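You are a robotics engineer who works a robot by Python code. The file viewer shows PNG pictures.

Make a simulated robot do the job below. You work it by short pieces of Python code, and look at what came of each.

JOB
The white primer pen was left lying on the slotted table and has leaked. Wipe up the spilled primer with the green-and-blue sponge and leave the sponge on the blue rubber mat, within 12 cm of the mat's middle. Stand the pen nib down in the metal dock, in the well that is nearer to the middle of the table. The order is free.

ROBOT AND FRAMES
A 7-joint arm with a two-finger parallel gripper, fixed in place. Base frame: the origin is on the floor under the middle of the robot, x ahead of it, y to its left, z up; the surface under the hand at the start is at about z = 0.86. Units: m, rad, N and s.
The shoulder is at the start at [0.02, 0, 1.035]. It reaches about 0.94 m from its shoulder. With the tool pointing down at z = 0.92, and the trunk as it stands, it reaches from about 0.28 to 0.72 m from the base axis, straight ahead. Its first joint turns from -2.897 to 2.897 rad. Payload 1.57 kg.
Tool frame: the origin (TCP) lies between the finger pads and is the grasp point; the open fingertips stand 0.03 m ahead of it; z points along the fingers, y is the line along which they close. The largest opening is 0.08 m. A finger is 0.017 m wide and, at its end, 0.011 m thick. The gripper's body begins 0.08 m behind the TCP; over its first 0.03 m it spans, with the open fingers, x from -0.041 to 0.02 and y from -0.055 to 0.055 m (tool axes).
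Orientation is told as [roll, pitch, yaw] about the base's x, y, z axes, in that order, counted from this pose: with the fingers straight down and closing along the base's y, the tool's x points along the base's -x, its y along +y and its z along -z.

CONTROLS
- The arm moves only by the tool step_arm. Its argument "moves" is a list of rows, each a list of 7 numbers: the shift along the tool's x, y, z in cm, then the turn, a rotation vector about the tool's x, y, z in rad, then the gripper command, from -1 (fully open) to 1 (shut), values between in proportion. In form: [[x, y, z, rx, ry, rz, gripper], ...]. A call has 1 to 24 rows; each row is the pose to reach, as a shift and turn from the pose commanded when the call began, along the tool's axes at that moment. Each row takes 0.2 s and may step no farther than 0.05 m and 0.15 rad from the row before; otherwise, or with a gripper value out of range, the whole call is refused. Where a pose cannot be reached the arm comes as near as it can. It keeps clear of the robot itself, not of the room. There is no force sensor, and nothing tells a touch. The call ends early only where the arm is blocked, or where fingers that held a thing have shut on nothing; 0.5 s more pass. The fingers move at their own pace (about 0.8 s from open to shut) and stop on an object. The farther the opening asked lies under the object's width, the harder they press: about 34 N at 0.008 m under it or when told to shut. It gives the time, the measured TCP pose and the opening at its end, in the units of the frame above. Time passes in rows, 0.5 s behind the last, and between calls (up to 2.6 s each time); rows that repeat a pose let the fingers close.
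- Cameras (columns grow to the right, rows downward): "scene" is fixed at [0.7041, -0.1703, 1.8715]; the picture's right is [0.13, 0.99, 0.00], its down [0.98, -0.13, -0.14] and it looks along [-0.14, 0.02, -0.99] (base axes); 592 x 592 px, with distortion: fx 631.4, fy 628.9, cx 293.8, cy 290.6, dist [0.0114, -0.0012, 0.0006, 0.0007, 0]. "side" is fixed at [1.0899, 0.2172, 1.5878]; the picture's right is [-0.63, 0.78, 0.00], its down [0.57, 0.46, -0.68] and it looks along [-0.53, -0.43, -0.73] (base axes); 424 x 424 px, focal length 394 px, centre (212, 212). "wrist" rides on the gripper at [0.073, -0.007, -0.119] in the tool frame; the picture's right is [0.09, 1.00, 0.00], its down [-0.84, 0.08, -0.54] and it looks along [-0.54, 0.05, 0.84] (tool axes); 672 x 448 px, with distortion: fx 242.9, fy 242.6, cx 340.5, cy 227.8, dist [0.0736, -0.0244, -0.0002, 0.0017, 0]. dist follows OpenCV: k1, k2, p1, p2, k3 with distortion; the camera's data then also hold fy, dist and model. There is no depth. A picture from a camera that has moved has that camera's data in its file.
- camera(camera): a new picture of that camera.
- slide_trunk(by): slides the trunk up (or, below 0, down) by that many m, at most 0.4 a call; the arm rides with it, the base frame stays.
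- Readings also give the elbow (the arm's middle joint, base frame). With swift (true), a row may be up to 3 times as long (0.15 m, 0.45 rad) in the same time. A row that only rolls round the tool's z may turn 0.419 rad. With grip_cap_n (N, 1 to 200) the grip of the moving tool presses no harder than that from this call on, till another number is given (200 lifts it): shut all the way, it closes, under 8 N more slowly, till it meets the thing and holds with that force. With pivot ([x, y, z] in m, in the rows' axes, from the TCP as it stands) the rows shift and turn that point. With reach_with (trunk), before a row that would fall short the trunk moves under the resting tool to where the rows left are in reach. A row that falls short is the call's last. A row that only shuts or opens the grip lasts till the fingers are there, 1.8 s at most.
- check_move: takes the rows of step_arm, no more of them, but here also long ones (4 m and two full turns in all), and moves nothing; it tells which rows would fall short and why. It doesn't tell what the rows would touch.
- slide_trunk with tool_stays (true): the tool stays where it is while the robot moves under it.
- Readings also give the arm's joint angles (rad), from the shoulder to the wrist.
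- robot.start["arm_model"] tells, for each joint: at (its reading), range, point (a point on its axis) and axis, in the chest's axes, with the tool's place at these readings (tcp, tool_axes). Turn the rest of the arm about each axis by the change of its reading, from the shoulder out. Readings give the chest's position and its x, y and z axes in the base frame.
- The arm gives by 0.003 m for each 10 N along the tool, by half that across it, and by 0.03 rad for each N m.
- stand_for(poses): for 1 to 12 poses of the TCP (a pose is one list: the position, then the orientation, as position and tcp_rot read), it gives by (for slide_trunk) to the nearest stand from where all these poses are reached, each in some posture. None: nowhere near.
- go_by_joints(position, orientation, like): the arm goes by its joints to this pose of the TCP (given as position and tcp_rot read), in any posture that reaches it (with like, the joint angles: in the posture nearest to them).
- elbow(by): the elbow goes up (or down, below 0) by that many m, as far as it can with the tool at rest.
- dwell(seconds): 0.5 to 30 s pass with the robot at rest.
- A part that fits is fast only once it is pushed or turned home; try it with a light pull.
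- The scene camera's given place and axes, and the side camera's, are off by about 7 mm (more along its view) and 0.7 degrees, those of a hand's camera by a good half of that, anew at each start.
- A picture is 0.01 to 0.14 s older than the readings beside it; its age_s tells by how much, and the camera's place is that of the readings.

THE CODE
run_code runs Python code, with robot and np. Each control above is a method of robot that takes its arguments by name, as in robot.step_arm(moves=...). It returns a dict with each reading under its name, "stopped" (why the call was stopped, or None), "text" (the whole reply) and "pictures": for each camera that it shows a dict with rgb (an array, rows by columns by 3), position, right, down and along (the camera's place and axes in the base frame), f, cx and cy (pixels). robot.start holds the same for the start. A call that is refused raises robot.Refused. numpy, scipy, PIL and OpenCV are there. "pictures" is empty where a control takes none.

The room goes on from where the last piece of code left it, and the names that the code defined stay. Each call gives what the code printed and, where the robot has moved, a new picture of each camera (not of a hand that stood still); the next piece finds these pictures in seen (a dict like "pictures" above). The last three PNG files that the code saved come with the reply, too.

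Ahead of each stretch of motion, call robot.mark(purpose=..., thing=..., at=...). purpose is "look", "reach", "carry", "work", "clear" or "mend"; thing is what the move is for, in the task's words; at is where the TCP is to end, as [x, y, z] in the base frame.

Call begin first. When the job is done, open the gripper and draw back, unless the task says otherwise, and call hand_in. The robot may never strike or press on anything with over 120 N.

Request:
begin()

```text
The code runs in /workdir/runs/start0.
t: 0.0
position: [0.5052, -0.1845, 1.1382]
tcp_rot: [0.0, -0.001, 0.001]
gripper_width: 0.08
joint angles: [0.237, 0.386, -0.183, 1.269, 0.07, 1.492, -0.414]
elbow: [0.1789, -0.0467, 1.3551]
trunk travel left (down, up): [-0.05, 0.065]
chest position: [0.0002, -0.0002, 1.035]
chest axes: [[1.0, 0.0, 0.0], [0.0, 1.0, 0.0], [0.0, 0.0, 1.0]]
at 0 s; pictures: scene, wrist, side
```

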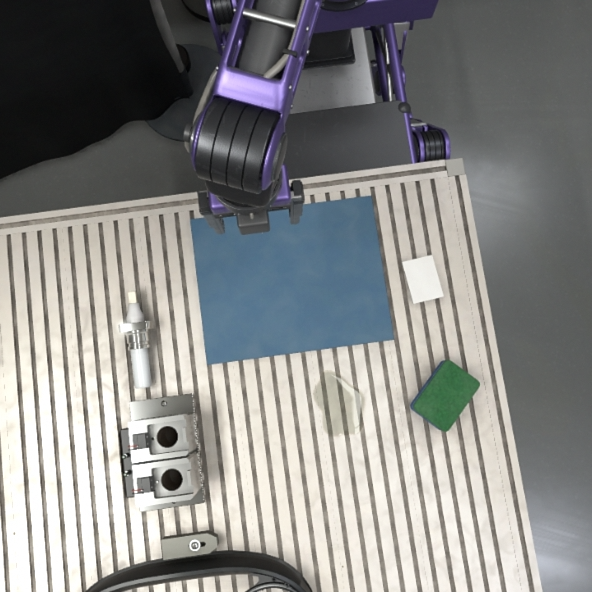

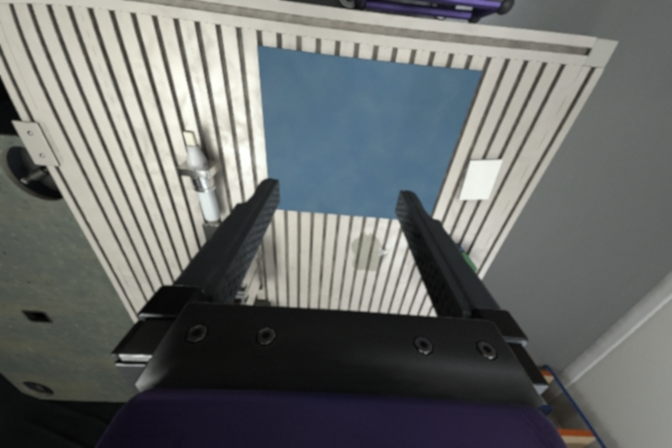

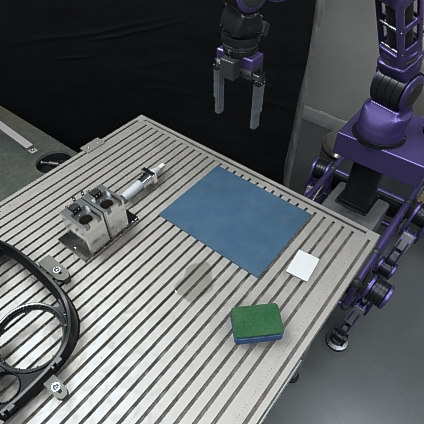

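```python
from PIL import Image
import cv2
S=robot.start
for k,v in S.items():
    if k!='pictures': print(k,v)
for n,p in S['pictures'].items():
    print(n,{k:(v if k!='rgb' else v.shape) for k,v in p.items()})
def crop(p,box,s,name):
    im=Image.fromarray(p['rgb'] if isinstance(p,dict) else p).crop(box)
    im=im.resize((im.width*s,im.height*s),Image.BICUBIC); im.save(name)
P0=S['pictures']
crop(P0['scene'],(90,270,240,530),5,'a.png')
crop(P0['side'],(40,145,190,275),8,'b.png')
crop(P0['wrist'],(150,110,280,260),7,'c.png')
```

```text
stopped None
text t: 0.0
position: [0.5052, -0.1845, 1.1382]
tcp_rot: [0.0, -0.001, 0.001]
gripper_width: 0.08
joint angles: [0.237, 0.386, -0.183, 1.269, 0.07, 1.492, -0.414]
elbow: [0.1789, -0.0467, 1.3551]
trunk travel left (down, up): [-0.05, 0.065]
chest position: [0.0002, -0.0002, 1.035]
chest axes: [[1.0, 0.0, 0.0], [0.0, 1.0, 0.0], [0.0, 0.0, 1.0]]
t 0.0
position [0.5052, -0.1845, 1.1382]
tcp_rot [0.0, -0.001, 0.001]
gripper_width 0.08
joint angles [0.237, 0.386, -0.183, 1.269, 0.07, 1.492, -0.414]
elbow [0.1789, -0.0467, 1.3551]
trunk travel left (down, up) [-0.05, 0.065]
chest position [0.0002, -0.0002, 1.035]
chest axes [[1.0, 0.0, 0.0], [0.0, 1.0, 0.0], [0.0, 0.0, 1.0]]
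arm_model {'at': [0.23719, 0.38537, -0.18413, 1.26955, 0.06894, 1.49278, -0.41364], 'range': [[-2.86234, 2.86234], [-1.46608, 2.05949], [-2.56563, 2.56563], [0.03491, 2.56563], [-2.86234, 2.86234], [-2.00713, 2.00713], [-3.00197, 3.00197]], 'point': [[0.02, 0.0, -0.15], [0.02, 0.0, 0.0], [0.0595, -0.0095, 0.1001], [0.1819, -0.0459, 0.3203], [0.2877, -0.0896, 0.3474], [0.505, -0.185, 0.3288], [0.505, -0.185, 0.2588]], 'axis': [[0.0, 0.0, -1.0], [0.235, 0.972, 0.0], [0.3654, -0.0884, 0.9266], [0.396, 0.9157, -0.0688], [0.9129, -0.4006, -0.0779], [0.4018, 0.9157, -0.0001], [0.0, -0.0001, -1.0]], 'slides': [False, False, False, False, False, False, False], 'tcp': [0.5049, -0.185, 0.1038], 'tool_axes': [[-1.0, -0.0001, 0.0], [-0.0001, 1.0, -0.0001], [0.0, -0.0001, -1.0]]}
scene {'position': array([ 0.7041, -0.1703,  1.8715]), 'right': array([0.1311, 0.9914, 0.    ]), 'down': array([ 0.9816, -0.1298, -0.1398]), 'along': array([-0.1386,  0.0183, -0.9902]), 'f': 631.4, 'cx': 293.8, 'cy': 290.6, 'fy': 628.9, 'dist': array([ 0.0114, -0.0012,  0.0006,  0.0007,  0.    ]), 'model': 'radial', 'age_s': 0.064, 'rgb': (592, 592, 3)}
wrist {'position': array([ 0.4306, -0.1924,  1.2572]), 'right': array([-9.160e-02,  9.958e-01, -8.000e-04]), 'down': array([0.8362, 0.0773, 0.5429]), 'along': array([ 0.5407,  0.049 , -0.8398]), 'f': 242.9, 'cx': 340.5, 'cy': 227.8, 'fy': 242.6, 'dist': array([ 0.0736, -0.0244, -0.0002,  0.0017,  0.    ]), 'model': 'radial', 'age_s': 0.073, 'rgb': (448, 672, 3)}
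side {'position': array([1.0899, 0.2172, 1.5878]), 'right': array([-0.6265,  0.7794,  0.    ]), 'down': array([ 0.5723,  0.46  , -0.6789]), 'along': array([-0.5291, -0.4253, -0.7342]), 'f': 394.4, 'cx': 212.0, 'cy': 212.0, 'age_s': 0.061, 'rgb': (424, 424, 3)}
at 0 s; pictures: a.png, b.png, c.png
```

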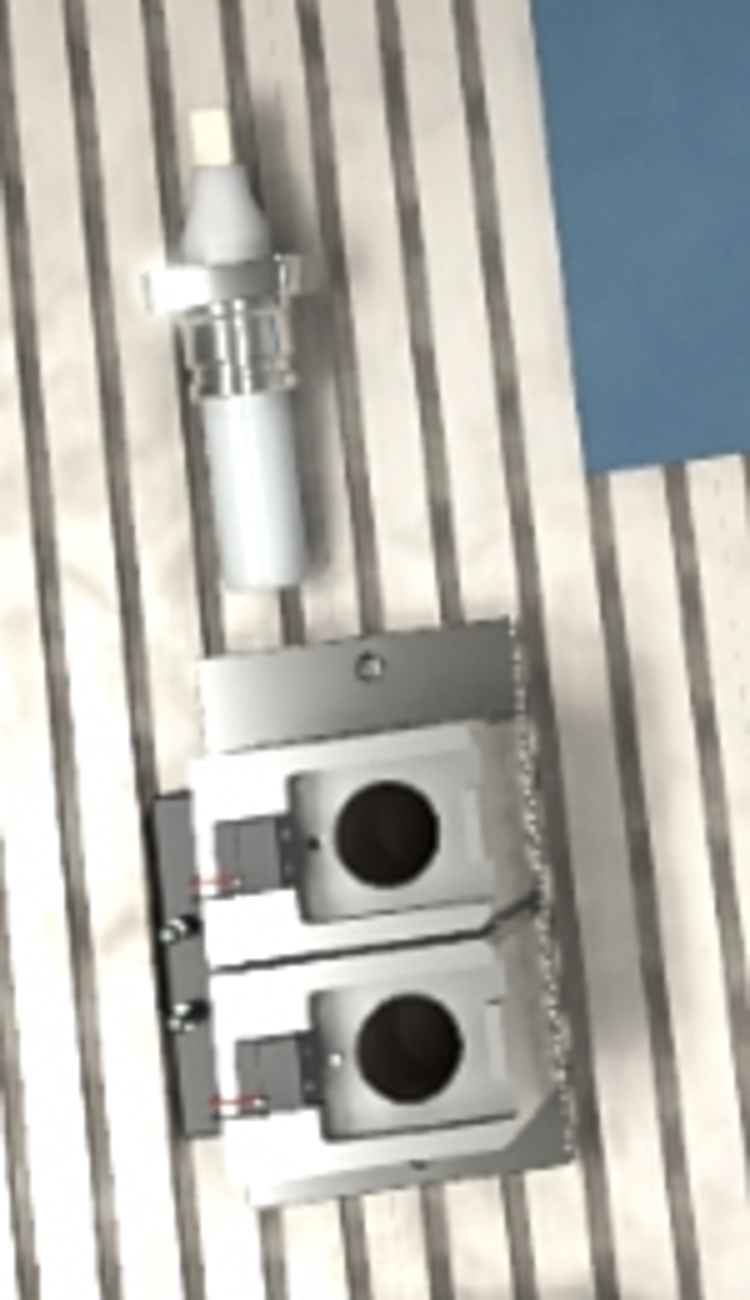

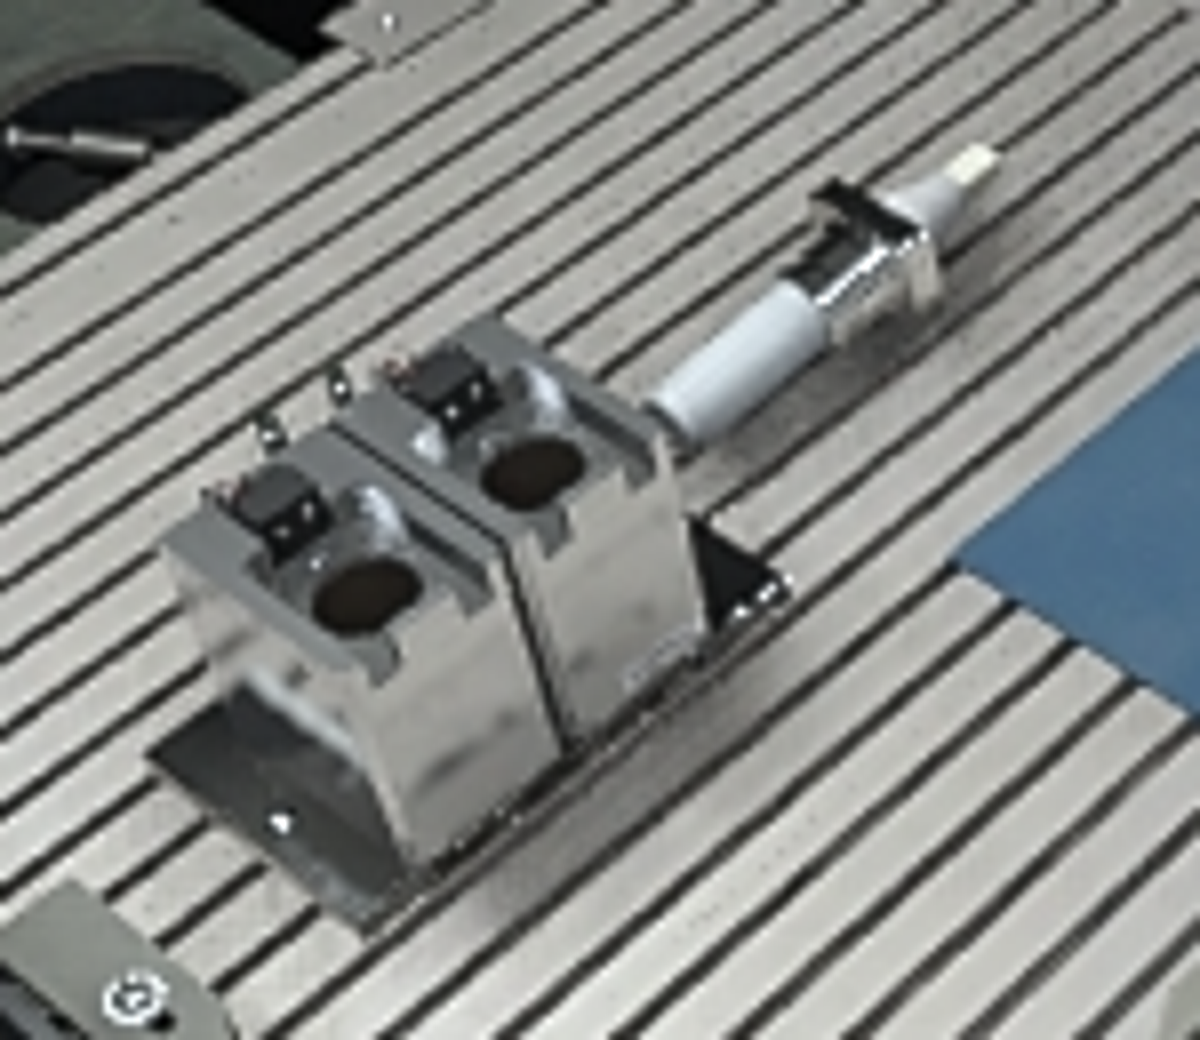

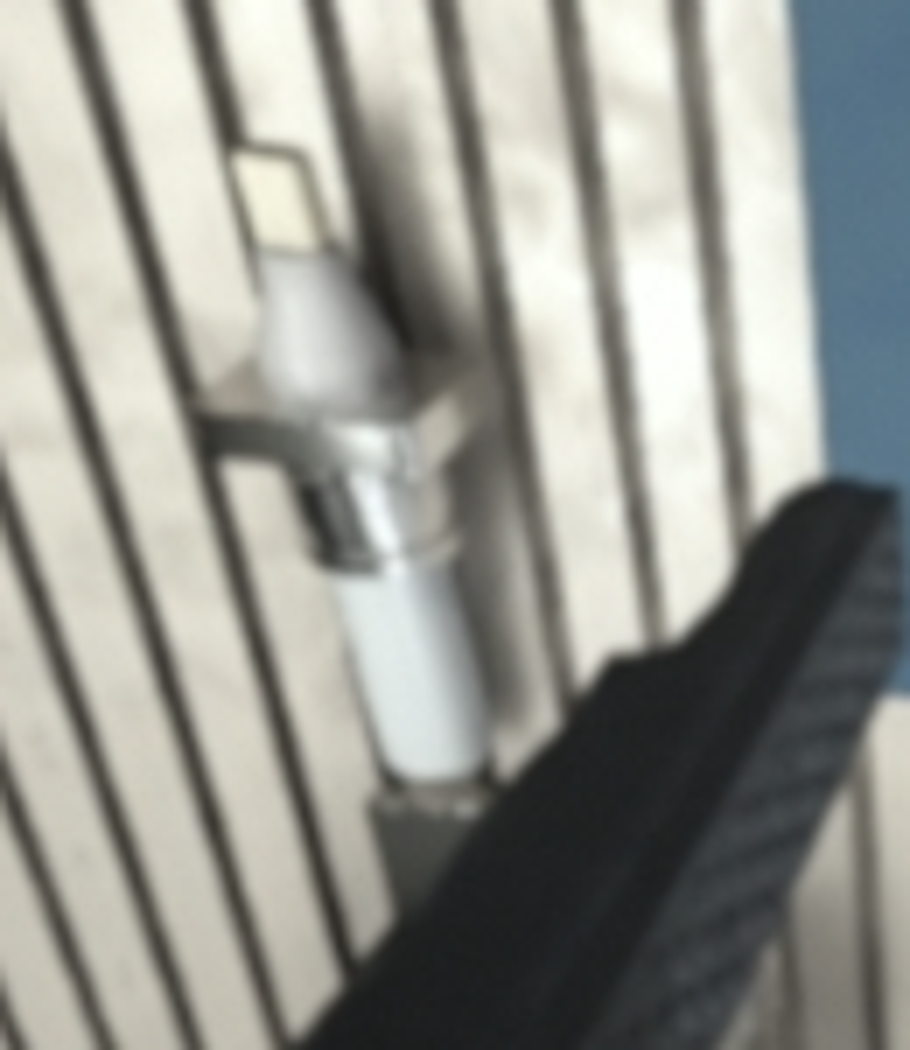

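```python
def grab(cam,n=6):
    ims=[]
    for i in range(n):
        p=robot.camera(camera=cam)['pictures'][cam]; ims.append(p['rgb'].astype(float))
    p=dict(p); p['rgb']=np.clip(np.mean(ims,0)+.5,0,255).astype(np.uint8); return p
A={c:grab(c) for c in ['scene','side','wrist']}
def KD(p):
    K=np.array([[p['f'],0,p['cx']],[0,p.get('fy',p['f']),p['cy']],[0,0,1.]])
    return K,np.array(p.get('dist',np.zeros(5)),float)
def Rcam(p): return np.array([p['right'],p['down'],p['along']],float)
def ray(p,uv):
    K,D=KD(p)
    x=cv2.undistortPointsIter(np.array(uv,float).reshape(1,1,2),K,D,None,None,(3,100,1e-9)).ravel()
    d=Rcam(p).T@np.array([x[0],x[1],1]); return np.array(p['position'],float),d/np.linalg.norm(d)
def onz(p,uv,z):
    o,d=ray(p,uv); return o+d*(z-o[2])/d[2]
def proj(p,X):
    K,D=KD(p); X=np.array(X,float).reshape(-1,3)
    Xc=(X-np.array(p['position']))@Rcam(p).T
    return cv2.projectPoints(Xc,np.zeros(3),np.zeros(3),K,D)[0].reshape(-1,2)
def tri(obs):
    M=np.zeros((3,3));b=np.zeros(3);R=[]
    for p,uv in obs:
        o,d=ray(p,uv);Q=np.eye(3)-np.outer(d,d);M+=Q;b+=Q@o;R.append((o,Q))
    X=np.linalg.solve(M,b);return X,[round(float(np.linalg.norm(Q@(X-o))),4) for o,Q in R]
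crop(A['scene'],(0,0,592,592),2,'a.png')
crop(A['side'],(0,0,424,424),3,'b.png')
crop(A['wrist'],(0,0,672,448),2,'c.png')
print(robot.camera(camera='side')['text'])
```

```text
taken
at 0 s; pictures: a.png, b.png, c.png
```

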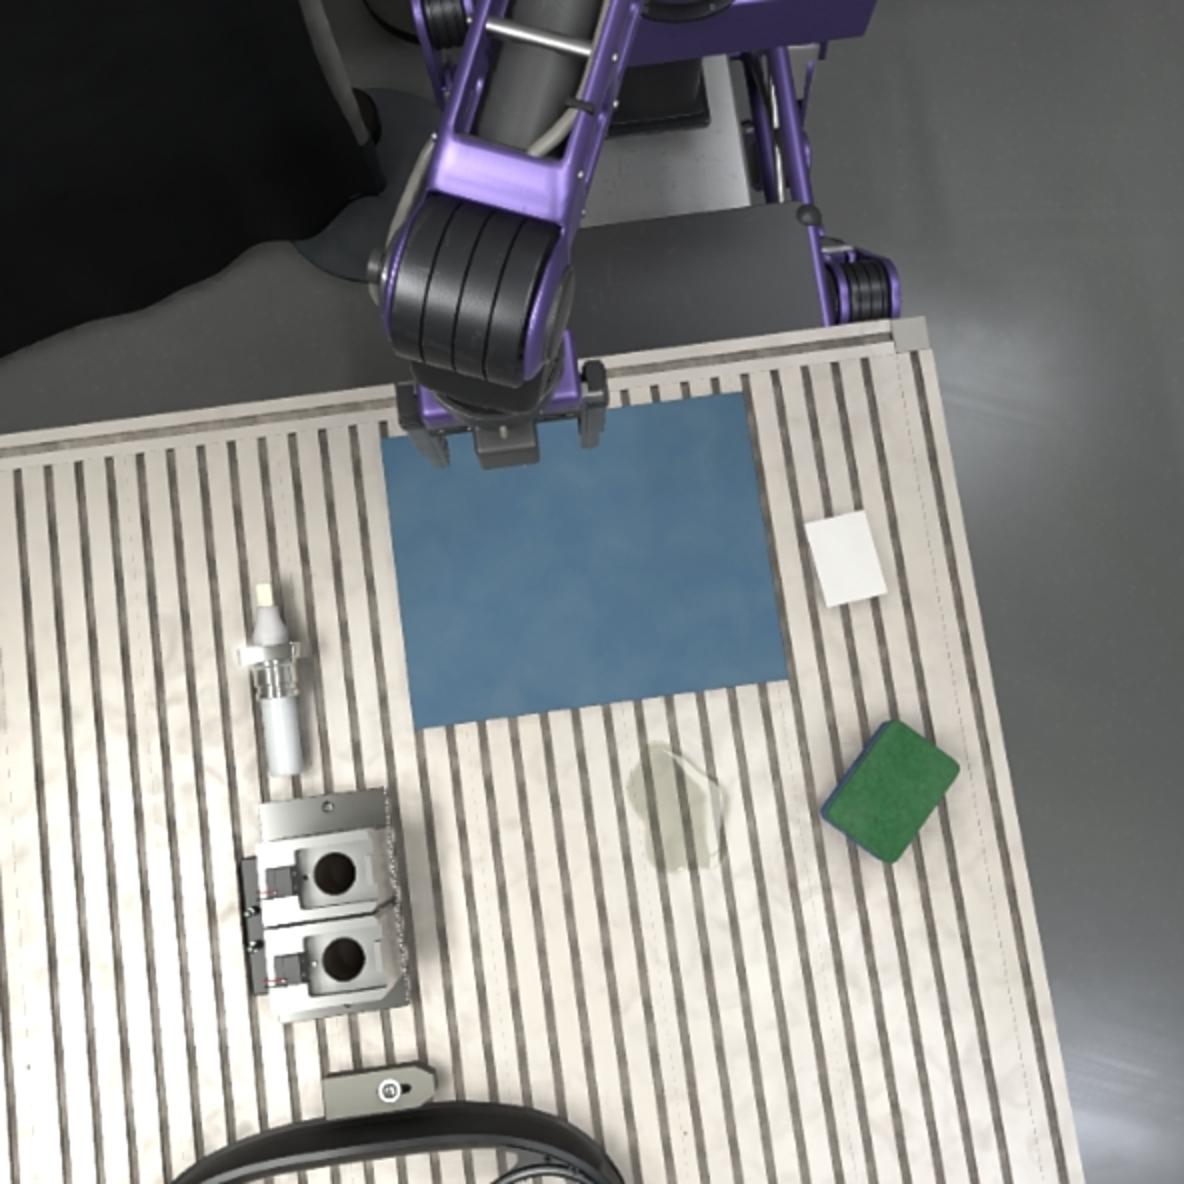

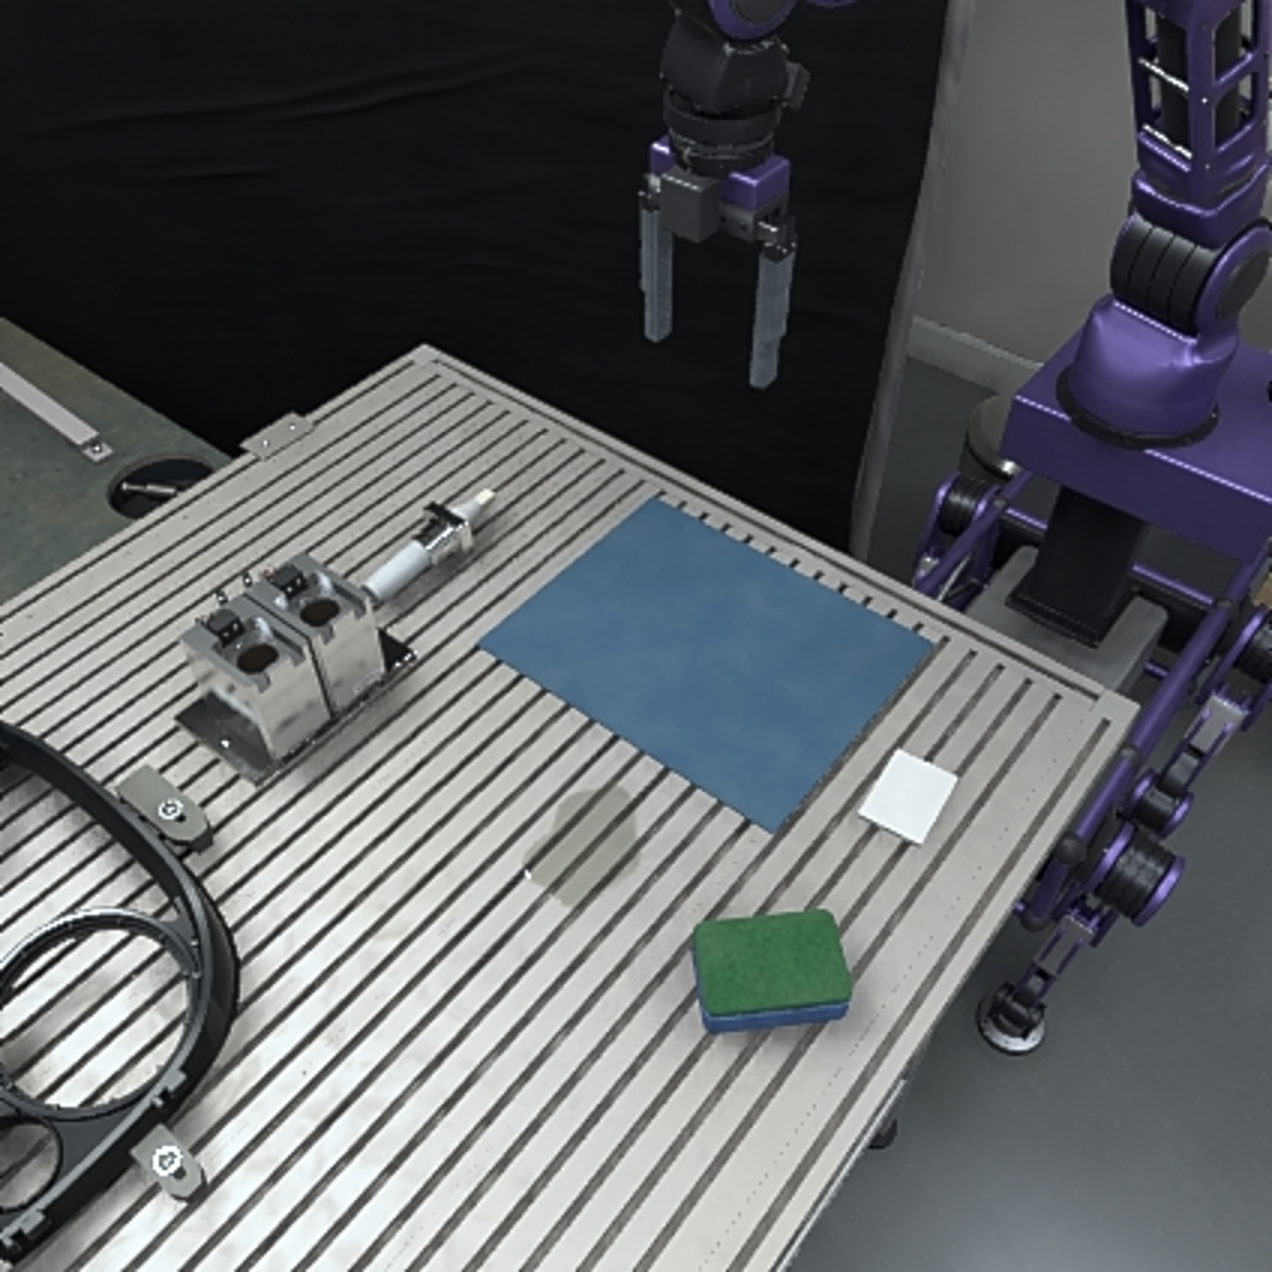

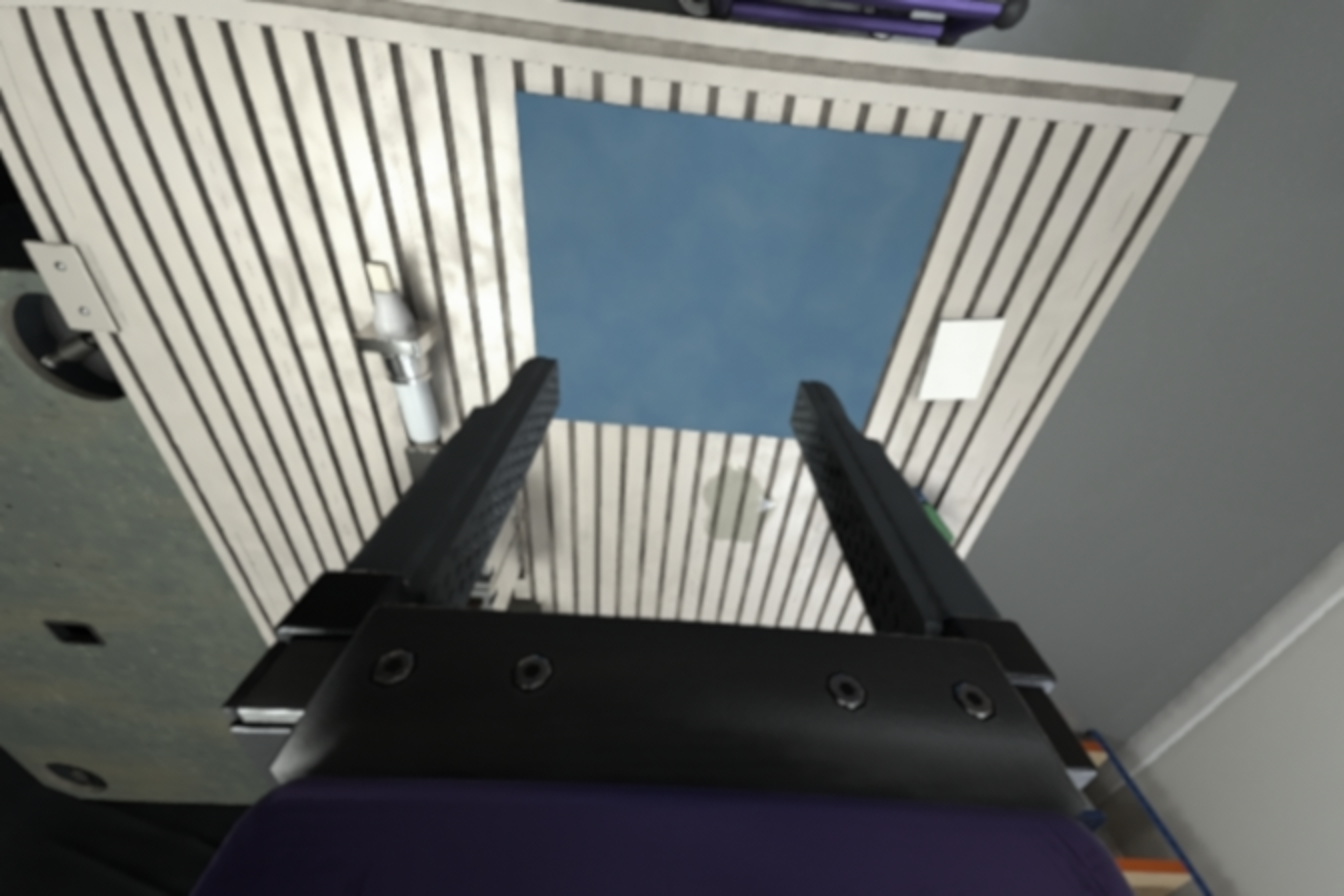

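```python
sc,sd,wr=A['scene'],A['side'],A['wrist']
def u(x,y,s,b=(0,0)): return (b[0]+x/s-.5,b[1]+y/s-.5)
F={
'mat_nr':(u(382,438,2),u(655,497,3),u(515,91,2)),
'mat_nl':(u(743,392,2),u(933,645,3),u(963,141,2)),
'mat_fl':(u(787,680,2),u(772,832,3),None),
'mat_fr':(u(416,730,2),u(478,647,3),None),
'pap1':(u(806,523,2),u(901,749,3),u(940,320,2)),
'pap2':(u(864,510,2),u(959,774,3),u(1004,319,2)),
'pap3':(u(887,593,2),u(921,842,3),u(977,398,2)),
'pap4':(u(828,607,2),u(859,813,3),u(919,400,2)),
'tabL':(u(925,316,2),u(1141,706,3),u(1237,82,2)),
'nib':(u(208,108,5,(90,270)),u(988,152,8,(40,145)),u(268,152,7,(150,110))),
'butt':(u(266,586,5,(90,270)),u(675,425,8,(40,145)),u(440,775,7,(150,110))),
'well1':(u(387,833,5,(90,270)),u(533,473,8,(40,145)),None),
'well2':(u(409,1048,5,(90,270)),u(367,596,8,(40,145)),None),
}
for k,v in F.items():
    ob=[(p,x) for p,x in zip((sc,sd,wr),v) if x]
    X,r=tri(ob);print(k,X.round(4),r,tri(ob[:2])[0].round(4),[onz(p,x,.86).round(3)[:2] for p,x in ob])
print('tabR',onz(sd,u(424,344,3),.86), onz(sd,u(0,605,3),.86), onz(sd,u(775,1270,3),.86),onz(sd,u(0,1270,3),.86))
crop(sc,(300,345,500,455),6,'a.png')
crop(sd,(165,245,300,355),8,'b.png')
crop(sc,(110,282,165,395),12,'c.png')
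```

```text
mat_nr [ 0.4198 -0.3019  0.8635] [0.0029, 0.0015, 0.0017] [ 0.4211 -0.3021  0.8652] [array([ 0.421, -0.304]), array([ 0.415, -0.304]), array([ 0.419, -0.301])]
mat_nl [ 0.4206 -0.006   0.862 ] [0.0019, 0.0008, 0.0013] [ 0.423  -0.0054  0.8657] [array([ 0.421, -0.004]), array([ 0.418, -0.007]), array([ 0.42 , -0.006])]
mat_fl [ 0.6614 -0.0053  0.8702] [0.0014, 0.0014] [ 0.6614 -0.0053  0.8702] [array([ 0.662, -0.005]), array([ 0.654, -0.007])]
mat_fr [ 0.6607 -0.301   0.8631] [0.0029, 0.0029] [ 0.6607 -0.301   0.8631] [array([ 0.663, -0.303]), array([ 0.657, -0.301])]
pap1 [0.5357 0.0276 0.8636] [0.0029, 0.0029, 0.0033] [0.5383 0.0291 0.8703] [array([0.537, 0.03 ]), array([0.529, 0.027]), array([0.536, 0.026])]
pap2 [0.5312 0.0748 0.8662] [0.0036, 0.0029, 0.0032] [0.5347 0.0758 0.8747] [array([0.533, 0.079]), array([0.523, 0.073]), array([0.532, 0.075])]
pap3 [0.6004 0.0828 0.8654] [0.0035, 0.0024, 0.0024] [0.6037 0.0832 0.8735] [array([0.603, 0.086]), array([0.594, 0.081]), array([0.601, 0.084])]
pap4 [0.6061 0.0346 0.8649] [0.0027, 0.002, 0.002] [0.6085 0.0354 0.8711] [array([0.608, 0.037]), array([0.6  , 0.033]), array([0.607, 0.035])]
tabL [0.3755 0.1538 0.8596] [0.0019, 0.0025, 0.0031] [0.3777 0.1543 0.865 ] [array([0.376, 0.155]), array([0.372, 0.154]), array([0.377, 0.15 ])]
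nib [ 0.5298 -0.405   0.8851] [0.0037, 0.0027, 0.0035] [ 0.5328 -0.4037  0.8912] [array([ 0.529, -0.413]), array([ 0.506, -0.43 ]), array([ 0.534, -0.416])]
butt [ 0.6814 -0.4026  0.8764] [0.0038, 0.0032, 0.0007] [ 0.6818 -0.4024  0.8775] [array([ 0.684, -0.409]), array([ 0.669, -0.415]), array([ 0.692, -0.411])]
well1 [ 0.7584 -0.3597  0.9453] [0.0023, 0.0023] [ 0.7584 -0.3597  0.9453] [array([ 0.765, -0.379]), array([ 0.713, -0.434])]
well2 [ 0.8183 -0.3593  0.9457] [0.0028, 0.0028] [ 0.8183 -0.3593  0.9457] [array([ 0.831, -0.379]), array([ 0.78 , -0.434])]
tabR [ 0.3721072  -0.65756126  0.86      ] [ 0.87908628 -0.65535455  0.86      ] [0.89355911 0.15827591 0.86      ] [ 1.16578125 -0.1803832   0.86      ]
at 0 s; pictures: a.png, b.png, c.png
```

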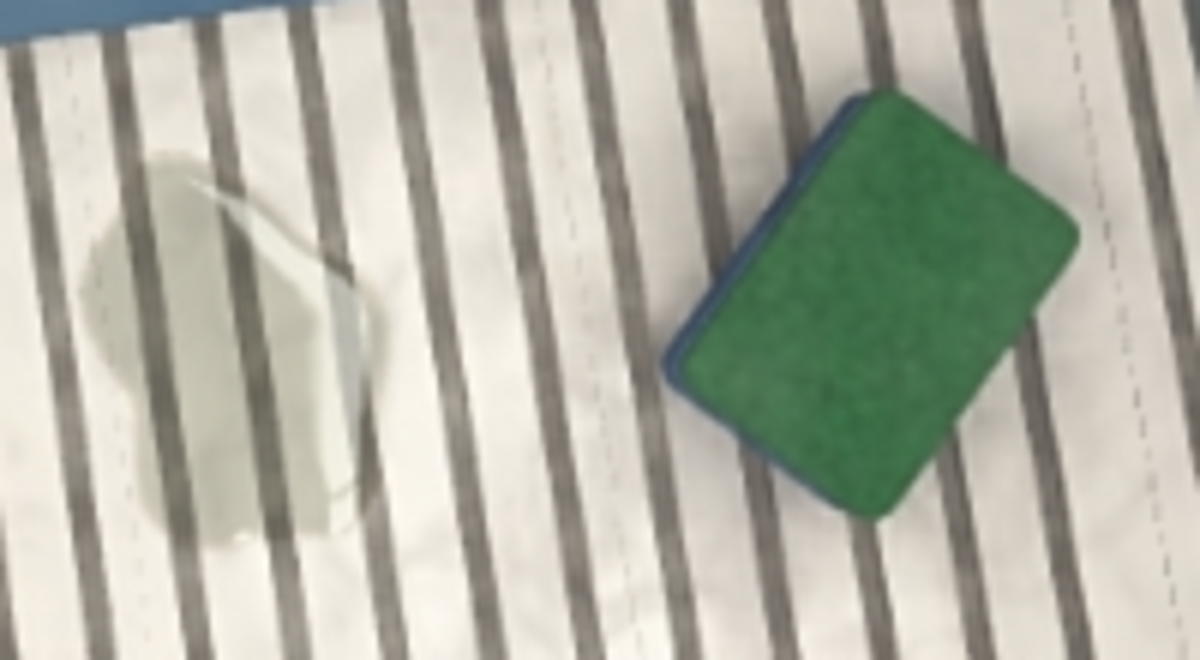

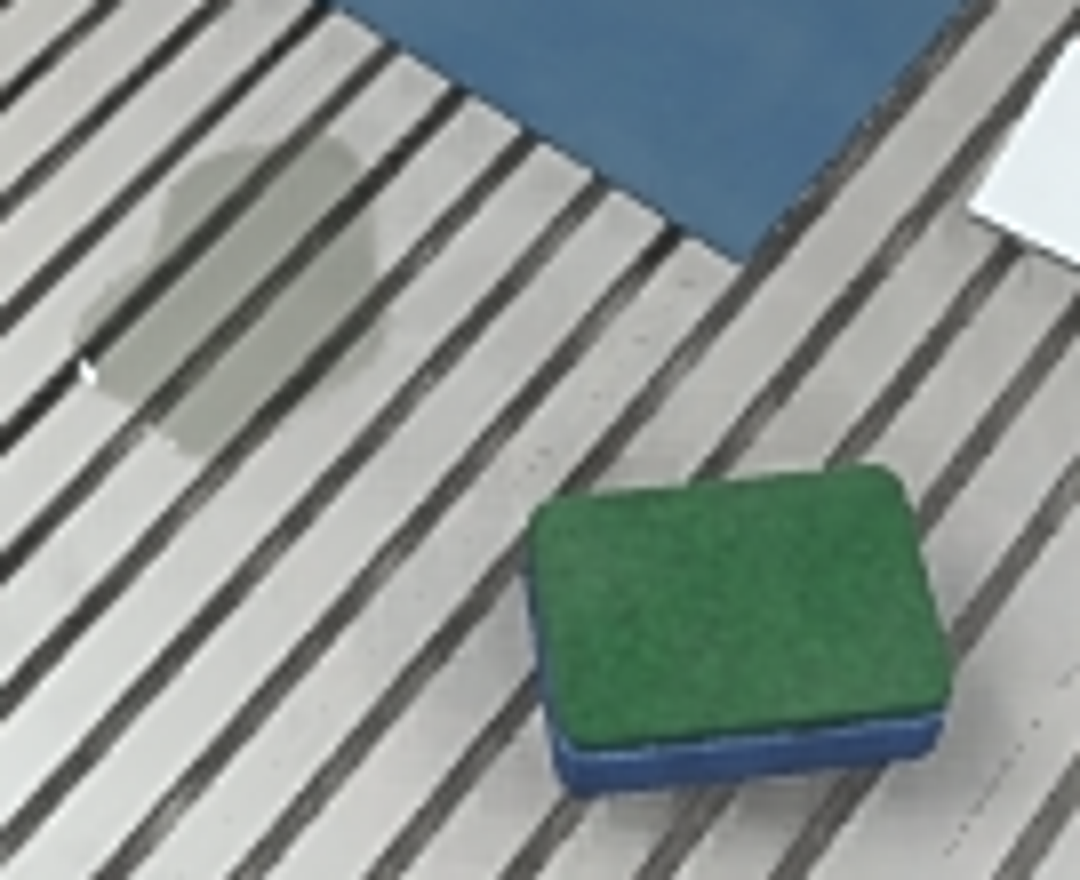

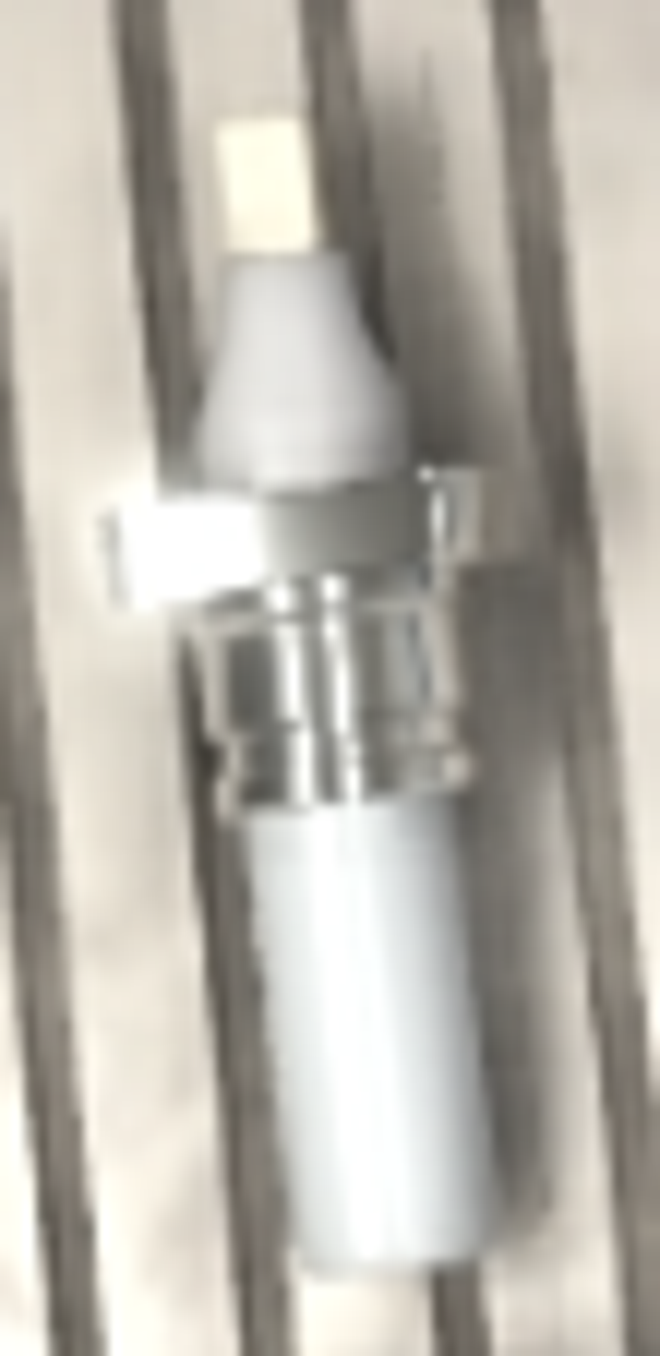

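```python
from scipy.spatial.transform import Rotation as Rot, Slerp
from scipy.optimize import least_squares
from PIL import ImageDraw
R0=np.diag([-1.,1,-1])
def Rt(rpy): return Rot.from_euler('xyz',rpy).as_matrix()@R0
def rpy(R): return Rot.from_matrix(R@R0.T).as_euler('xyz')
def show(p,box,s,name,pts=(),lines=(),gamma=1):
    a=(255*(p['rgb']/255.)**gamma).astype(np.uint8)
    im=Image.fromarray(a).crop(box); im=im.resize((im.width*s,im.height*s),Image.BICUBIC); d=ImageDraw.Draw(im)
    f=lambda X:[tuple(q) for q in (proj(p,X)+.5-np.array(box[:2]))*s]
    if len(pts):
        for x,y in f(pts): d.ellipse((x-3,y-3,x+3,y+3),outline='red')
    for L in lines: d.line(f(L),fill='red',width=1)
    im.save(name)
def greenc(p):
    a=p['rgb'].astype(float); g=cv2.resize(a[...,1]-np.maximum(a[...,0],a[...,2]),None,fx=4,fy=4,interpolation=cv2.INTER_CUBIC)
    cs,_=cv2.findContours((g>18).astype(np.uint8),cv2.RETR_EXTERNAL,cv2.CHAIN_APPROX_NONE)
    return (max(cs,key=cv2.contourArea).reshape(-1,2)[::4]+.5)/4-.5
for z in (.88,.89,.90):
  for p in (sc,sd):
    X=np.array([onz(p,q,z)[:2] for q in greenc(p)]); r=cv2.minAreaRect((X*1000).astype(np.float32)); print(z,np.round(r[0],1),np.round(r[1],1),round(r[2],1))
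spill=np.array([onz(sc,u(x,y,6,(300,345)),.861) for x,y in [(170,150),(230,175),(350,275),(385,330),(365,500),(340,535),(200,548),(140,490),(130,400),(80,300),(110,215)]])
print(spill.round(3))
def fingers(pos,R,w):
    L=[]
    for s in (-1,1):
        q=np.array([[-.0085,s*w/2,.03],[.0085,s*w/2,.03],[.0085,s*(w/2+.011),.03],[-.0085,s*(w/2+.011),.03],[-.0085,s*w/2,.03]])
        L.append(pos+q@R.T)
        for x in (-.0085,.0085): L.append(pos+np.array([[x,s*w/2,.03],[x,s*w/2,-.06]])@R.T)
    return L
L=fingers(np.array(S['position']),Rt(S['tcp_rot']),.08)
show(sd,(190,20,290,140),8,'a.png',pts=[wr['position']],lines=L,gamma=.6)
show(sc,(185,160,325,245),8,'b.png',pts=[wr['position']],lines=L,gamma=.6)
show(wr,(200,150,480,320),4,'c.png',lines=L,gamma=.6)
```

```text
0.88 [758.9  60.9] [65.4 96. ] 45.5
0.88 [747.6  54.1] [65.2 94.6] 45.6
0.89 [758.3  58.5] [64.7 95.1] 45.5
0.89 [752.4  56.4] [64.2 93.3] 45.6
0.9 [757.8  56.2] [64.  94.1] 45.5
0.9 [757.2  58.7] [63.3 92. ] 45.6
[[ 0.696 -0.115  0.861]
 [ 0.704 -0.1    0.861]
 [ 0.734 -0.072  0.861]
 [ 0.75  -0.065  0.861]
 [ 0.792 -0.077  0.861]
 [ 0.8   -0.085  0.861]
 [ 0.799 -0.121  0.861]
 [ 0.782 -0.135  0.861]
 [ 0.759 -0.134  0.861]
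 [ 0.731 -0.144  0.861]
 [ 0.71  -0.133  0.861]]
at 0 s; pictures: a.png, b.png, c.png
```

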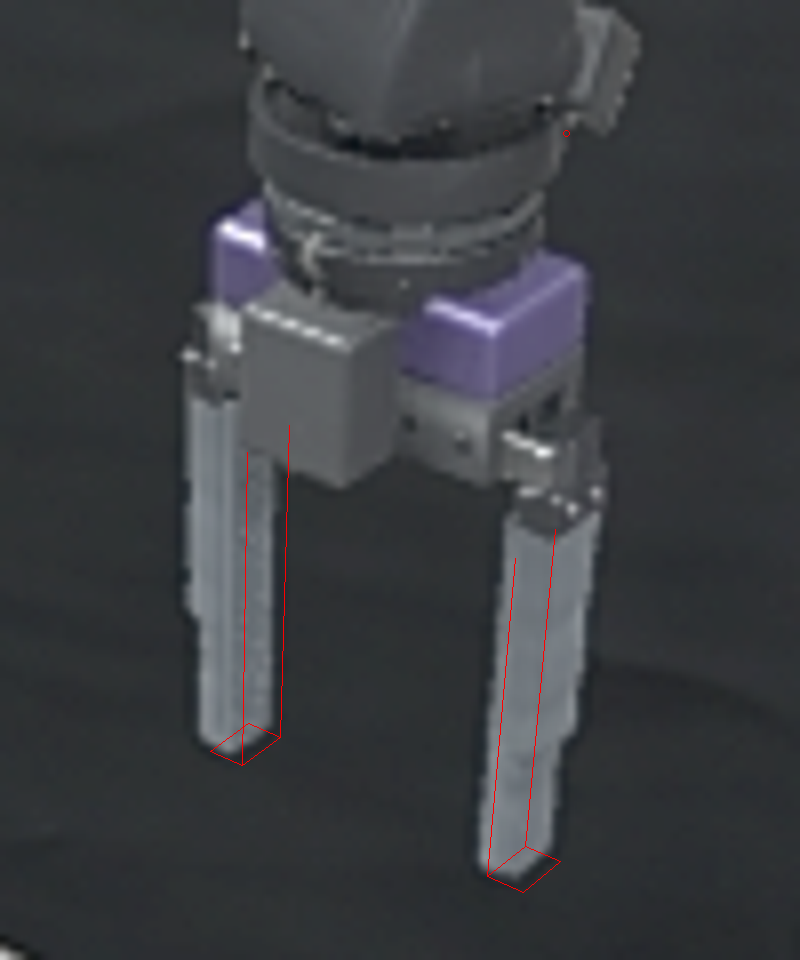

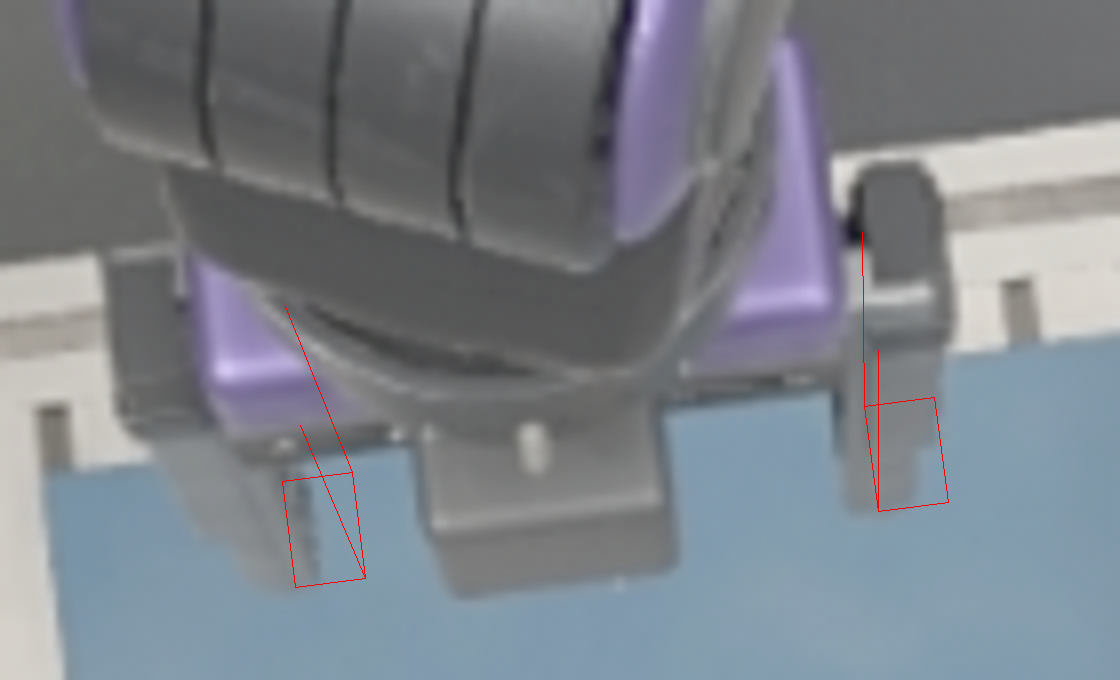

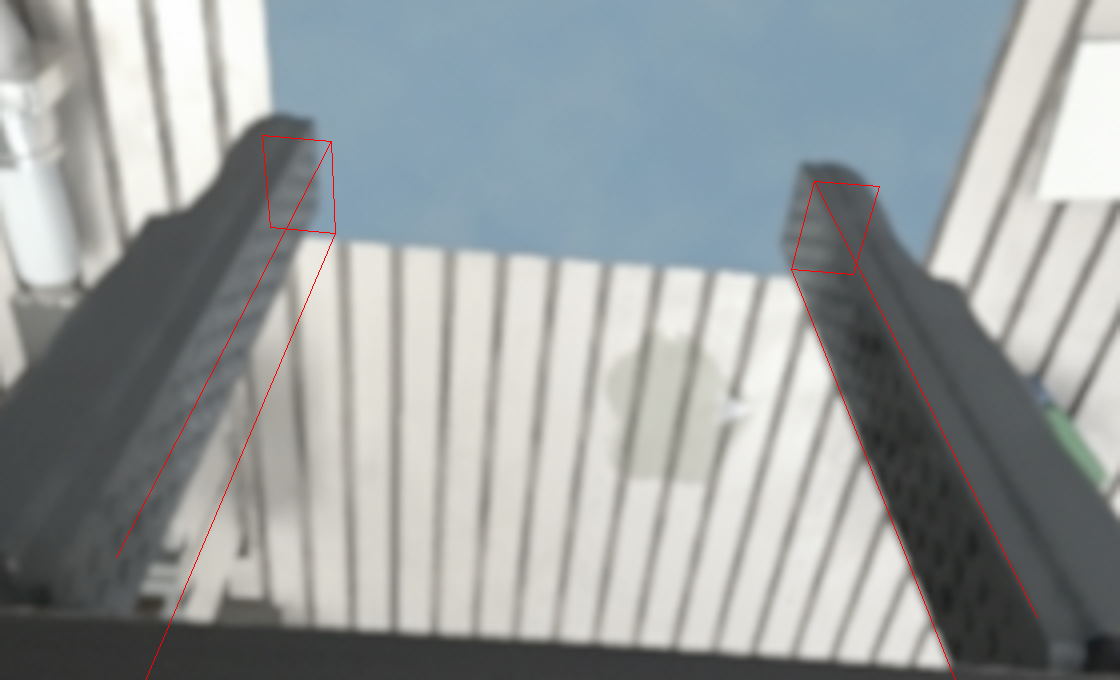

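```python
from scipy.ndimage import map_coordinates, gaussian_filter1d
from scipy.signal import find_peaks
def samp(a,uv): return map_coordinates(a,[uv[:,1],uv[:,0]],order=1,mode='nearest')
def rect(p,x0,x1,y0,y1,z,res):
    xs=np.arange(x0,x1,res);ys=np.arange(y0,y1,res);X,Y=np.meshgrid(xs,ys,indexing='ij')
    uv=proj(p,np.c_[X.ravel(),Y.ravel(),np.full(X.size,z)]).astype(np.float32)
    return cv2.remap(p['rgb'],uv[:,0].reshape(X.shape),uv[:,1].reshape(X.shape),cv2.INTER_CUBIC)
for n,p in A.items():
    ys=np.arange(-.66,.16,.0005)
    for x in (.47,.68):
        g=np.mean([samp(p['rgb'].mean(2),proj(p,np.c_[np.full(len(ys),x+d),ys,np.full(len(ys),.86)])) for d in np.linspace(-.005,.005,5)],0)
        pk,_=find_peaks(-gaussian_filter1d(g,3),prominence=30); print(n,x,(ys[pk]*1000).round(0).astype(int).tolist())
    Image.fromarray(rect(p,.35,1.2,-.7,.2,.86,.001)).save(n+'.png')
```

```text
scene 0.47 [-604, -578, -553, -528, -503, -478, -453, -428, -403, -378, -352, -327, -2, 24, 49, 75, 100, 141]
scene 0.68 [-604, -578, -553, -528, -503, -478, -453, -428, -394, -378, -352, -327, -302, -277, -251, -226, -201, -176, -151, -126, -101, -75, -50, -25, 0, 25, 50, 76, 101, 142]
side 0.47 [-642, -603, -578, -553, -528, -503, -478, -453, -428, -403, -378, -353, -327, -2, 23, 48, 73, 98, 139]
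side 0.68 [-640, -601, -576, -551, -526, -501, -440, -401, -377, -351, -326, -301, -276, -251, -226, -202, -176, -151, -126, -101, -76, -52, -27, -2, 24, 48, 74, 99, 140]
wrist 0.47 [-634, -596, -571, -546, -521, -497, -472, -447, -422, -398, -373, -348, -324, -4, 22, 47, 71, 95, 136]
wrist 0.68 [-636, -597, -573, -548, -523, -498, -473, -448, -426, -397, -364, -275, -251, -226, -201, -176, -152, -127, -102, -78, -24, 70, 94, 135]
at 0 s; pictures: scene.png, side.png, wrist.png
```

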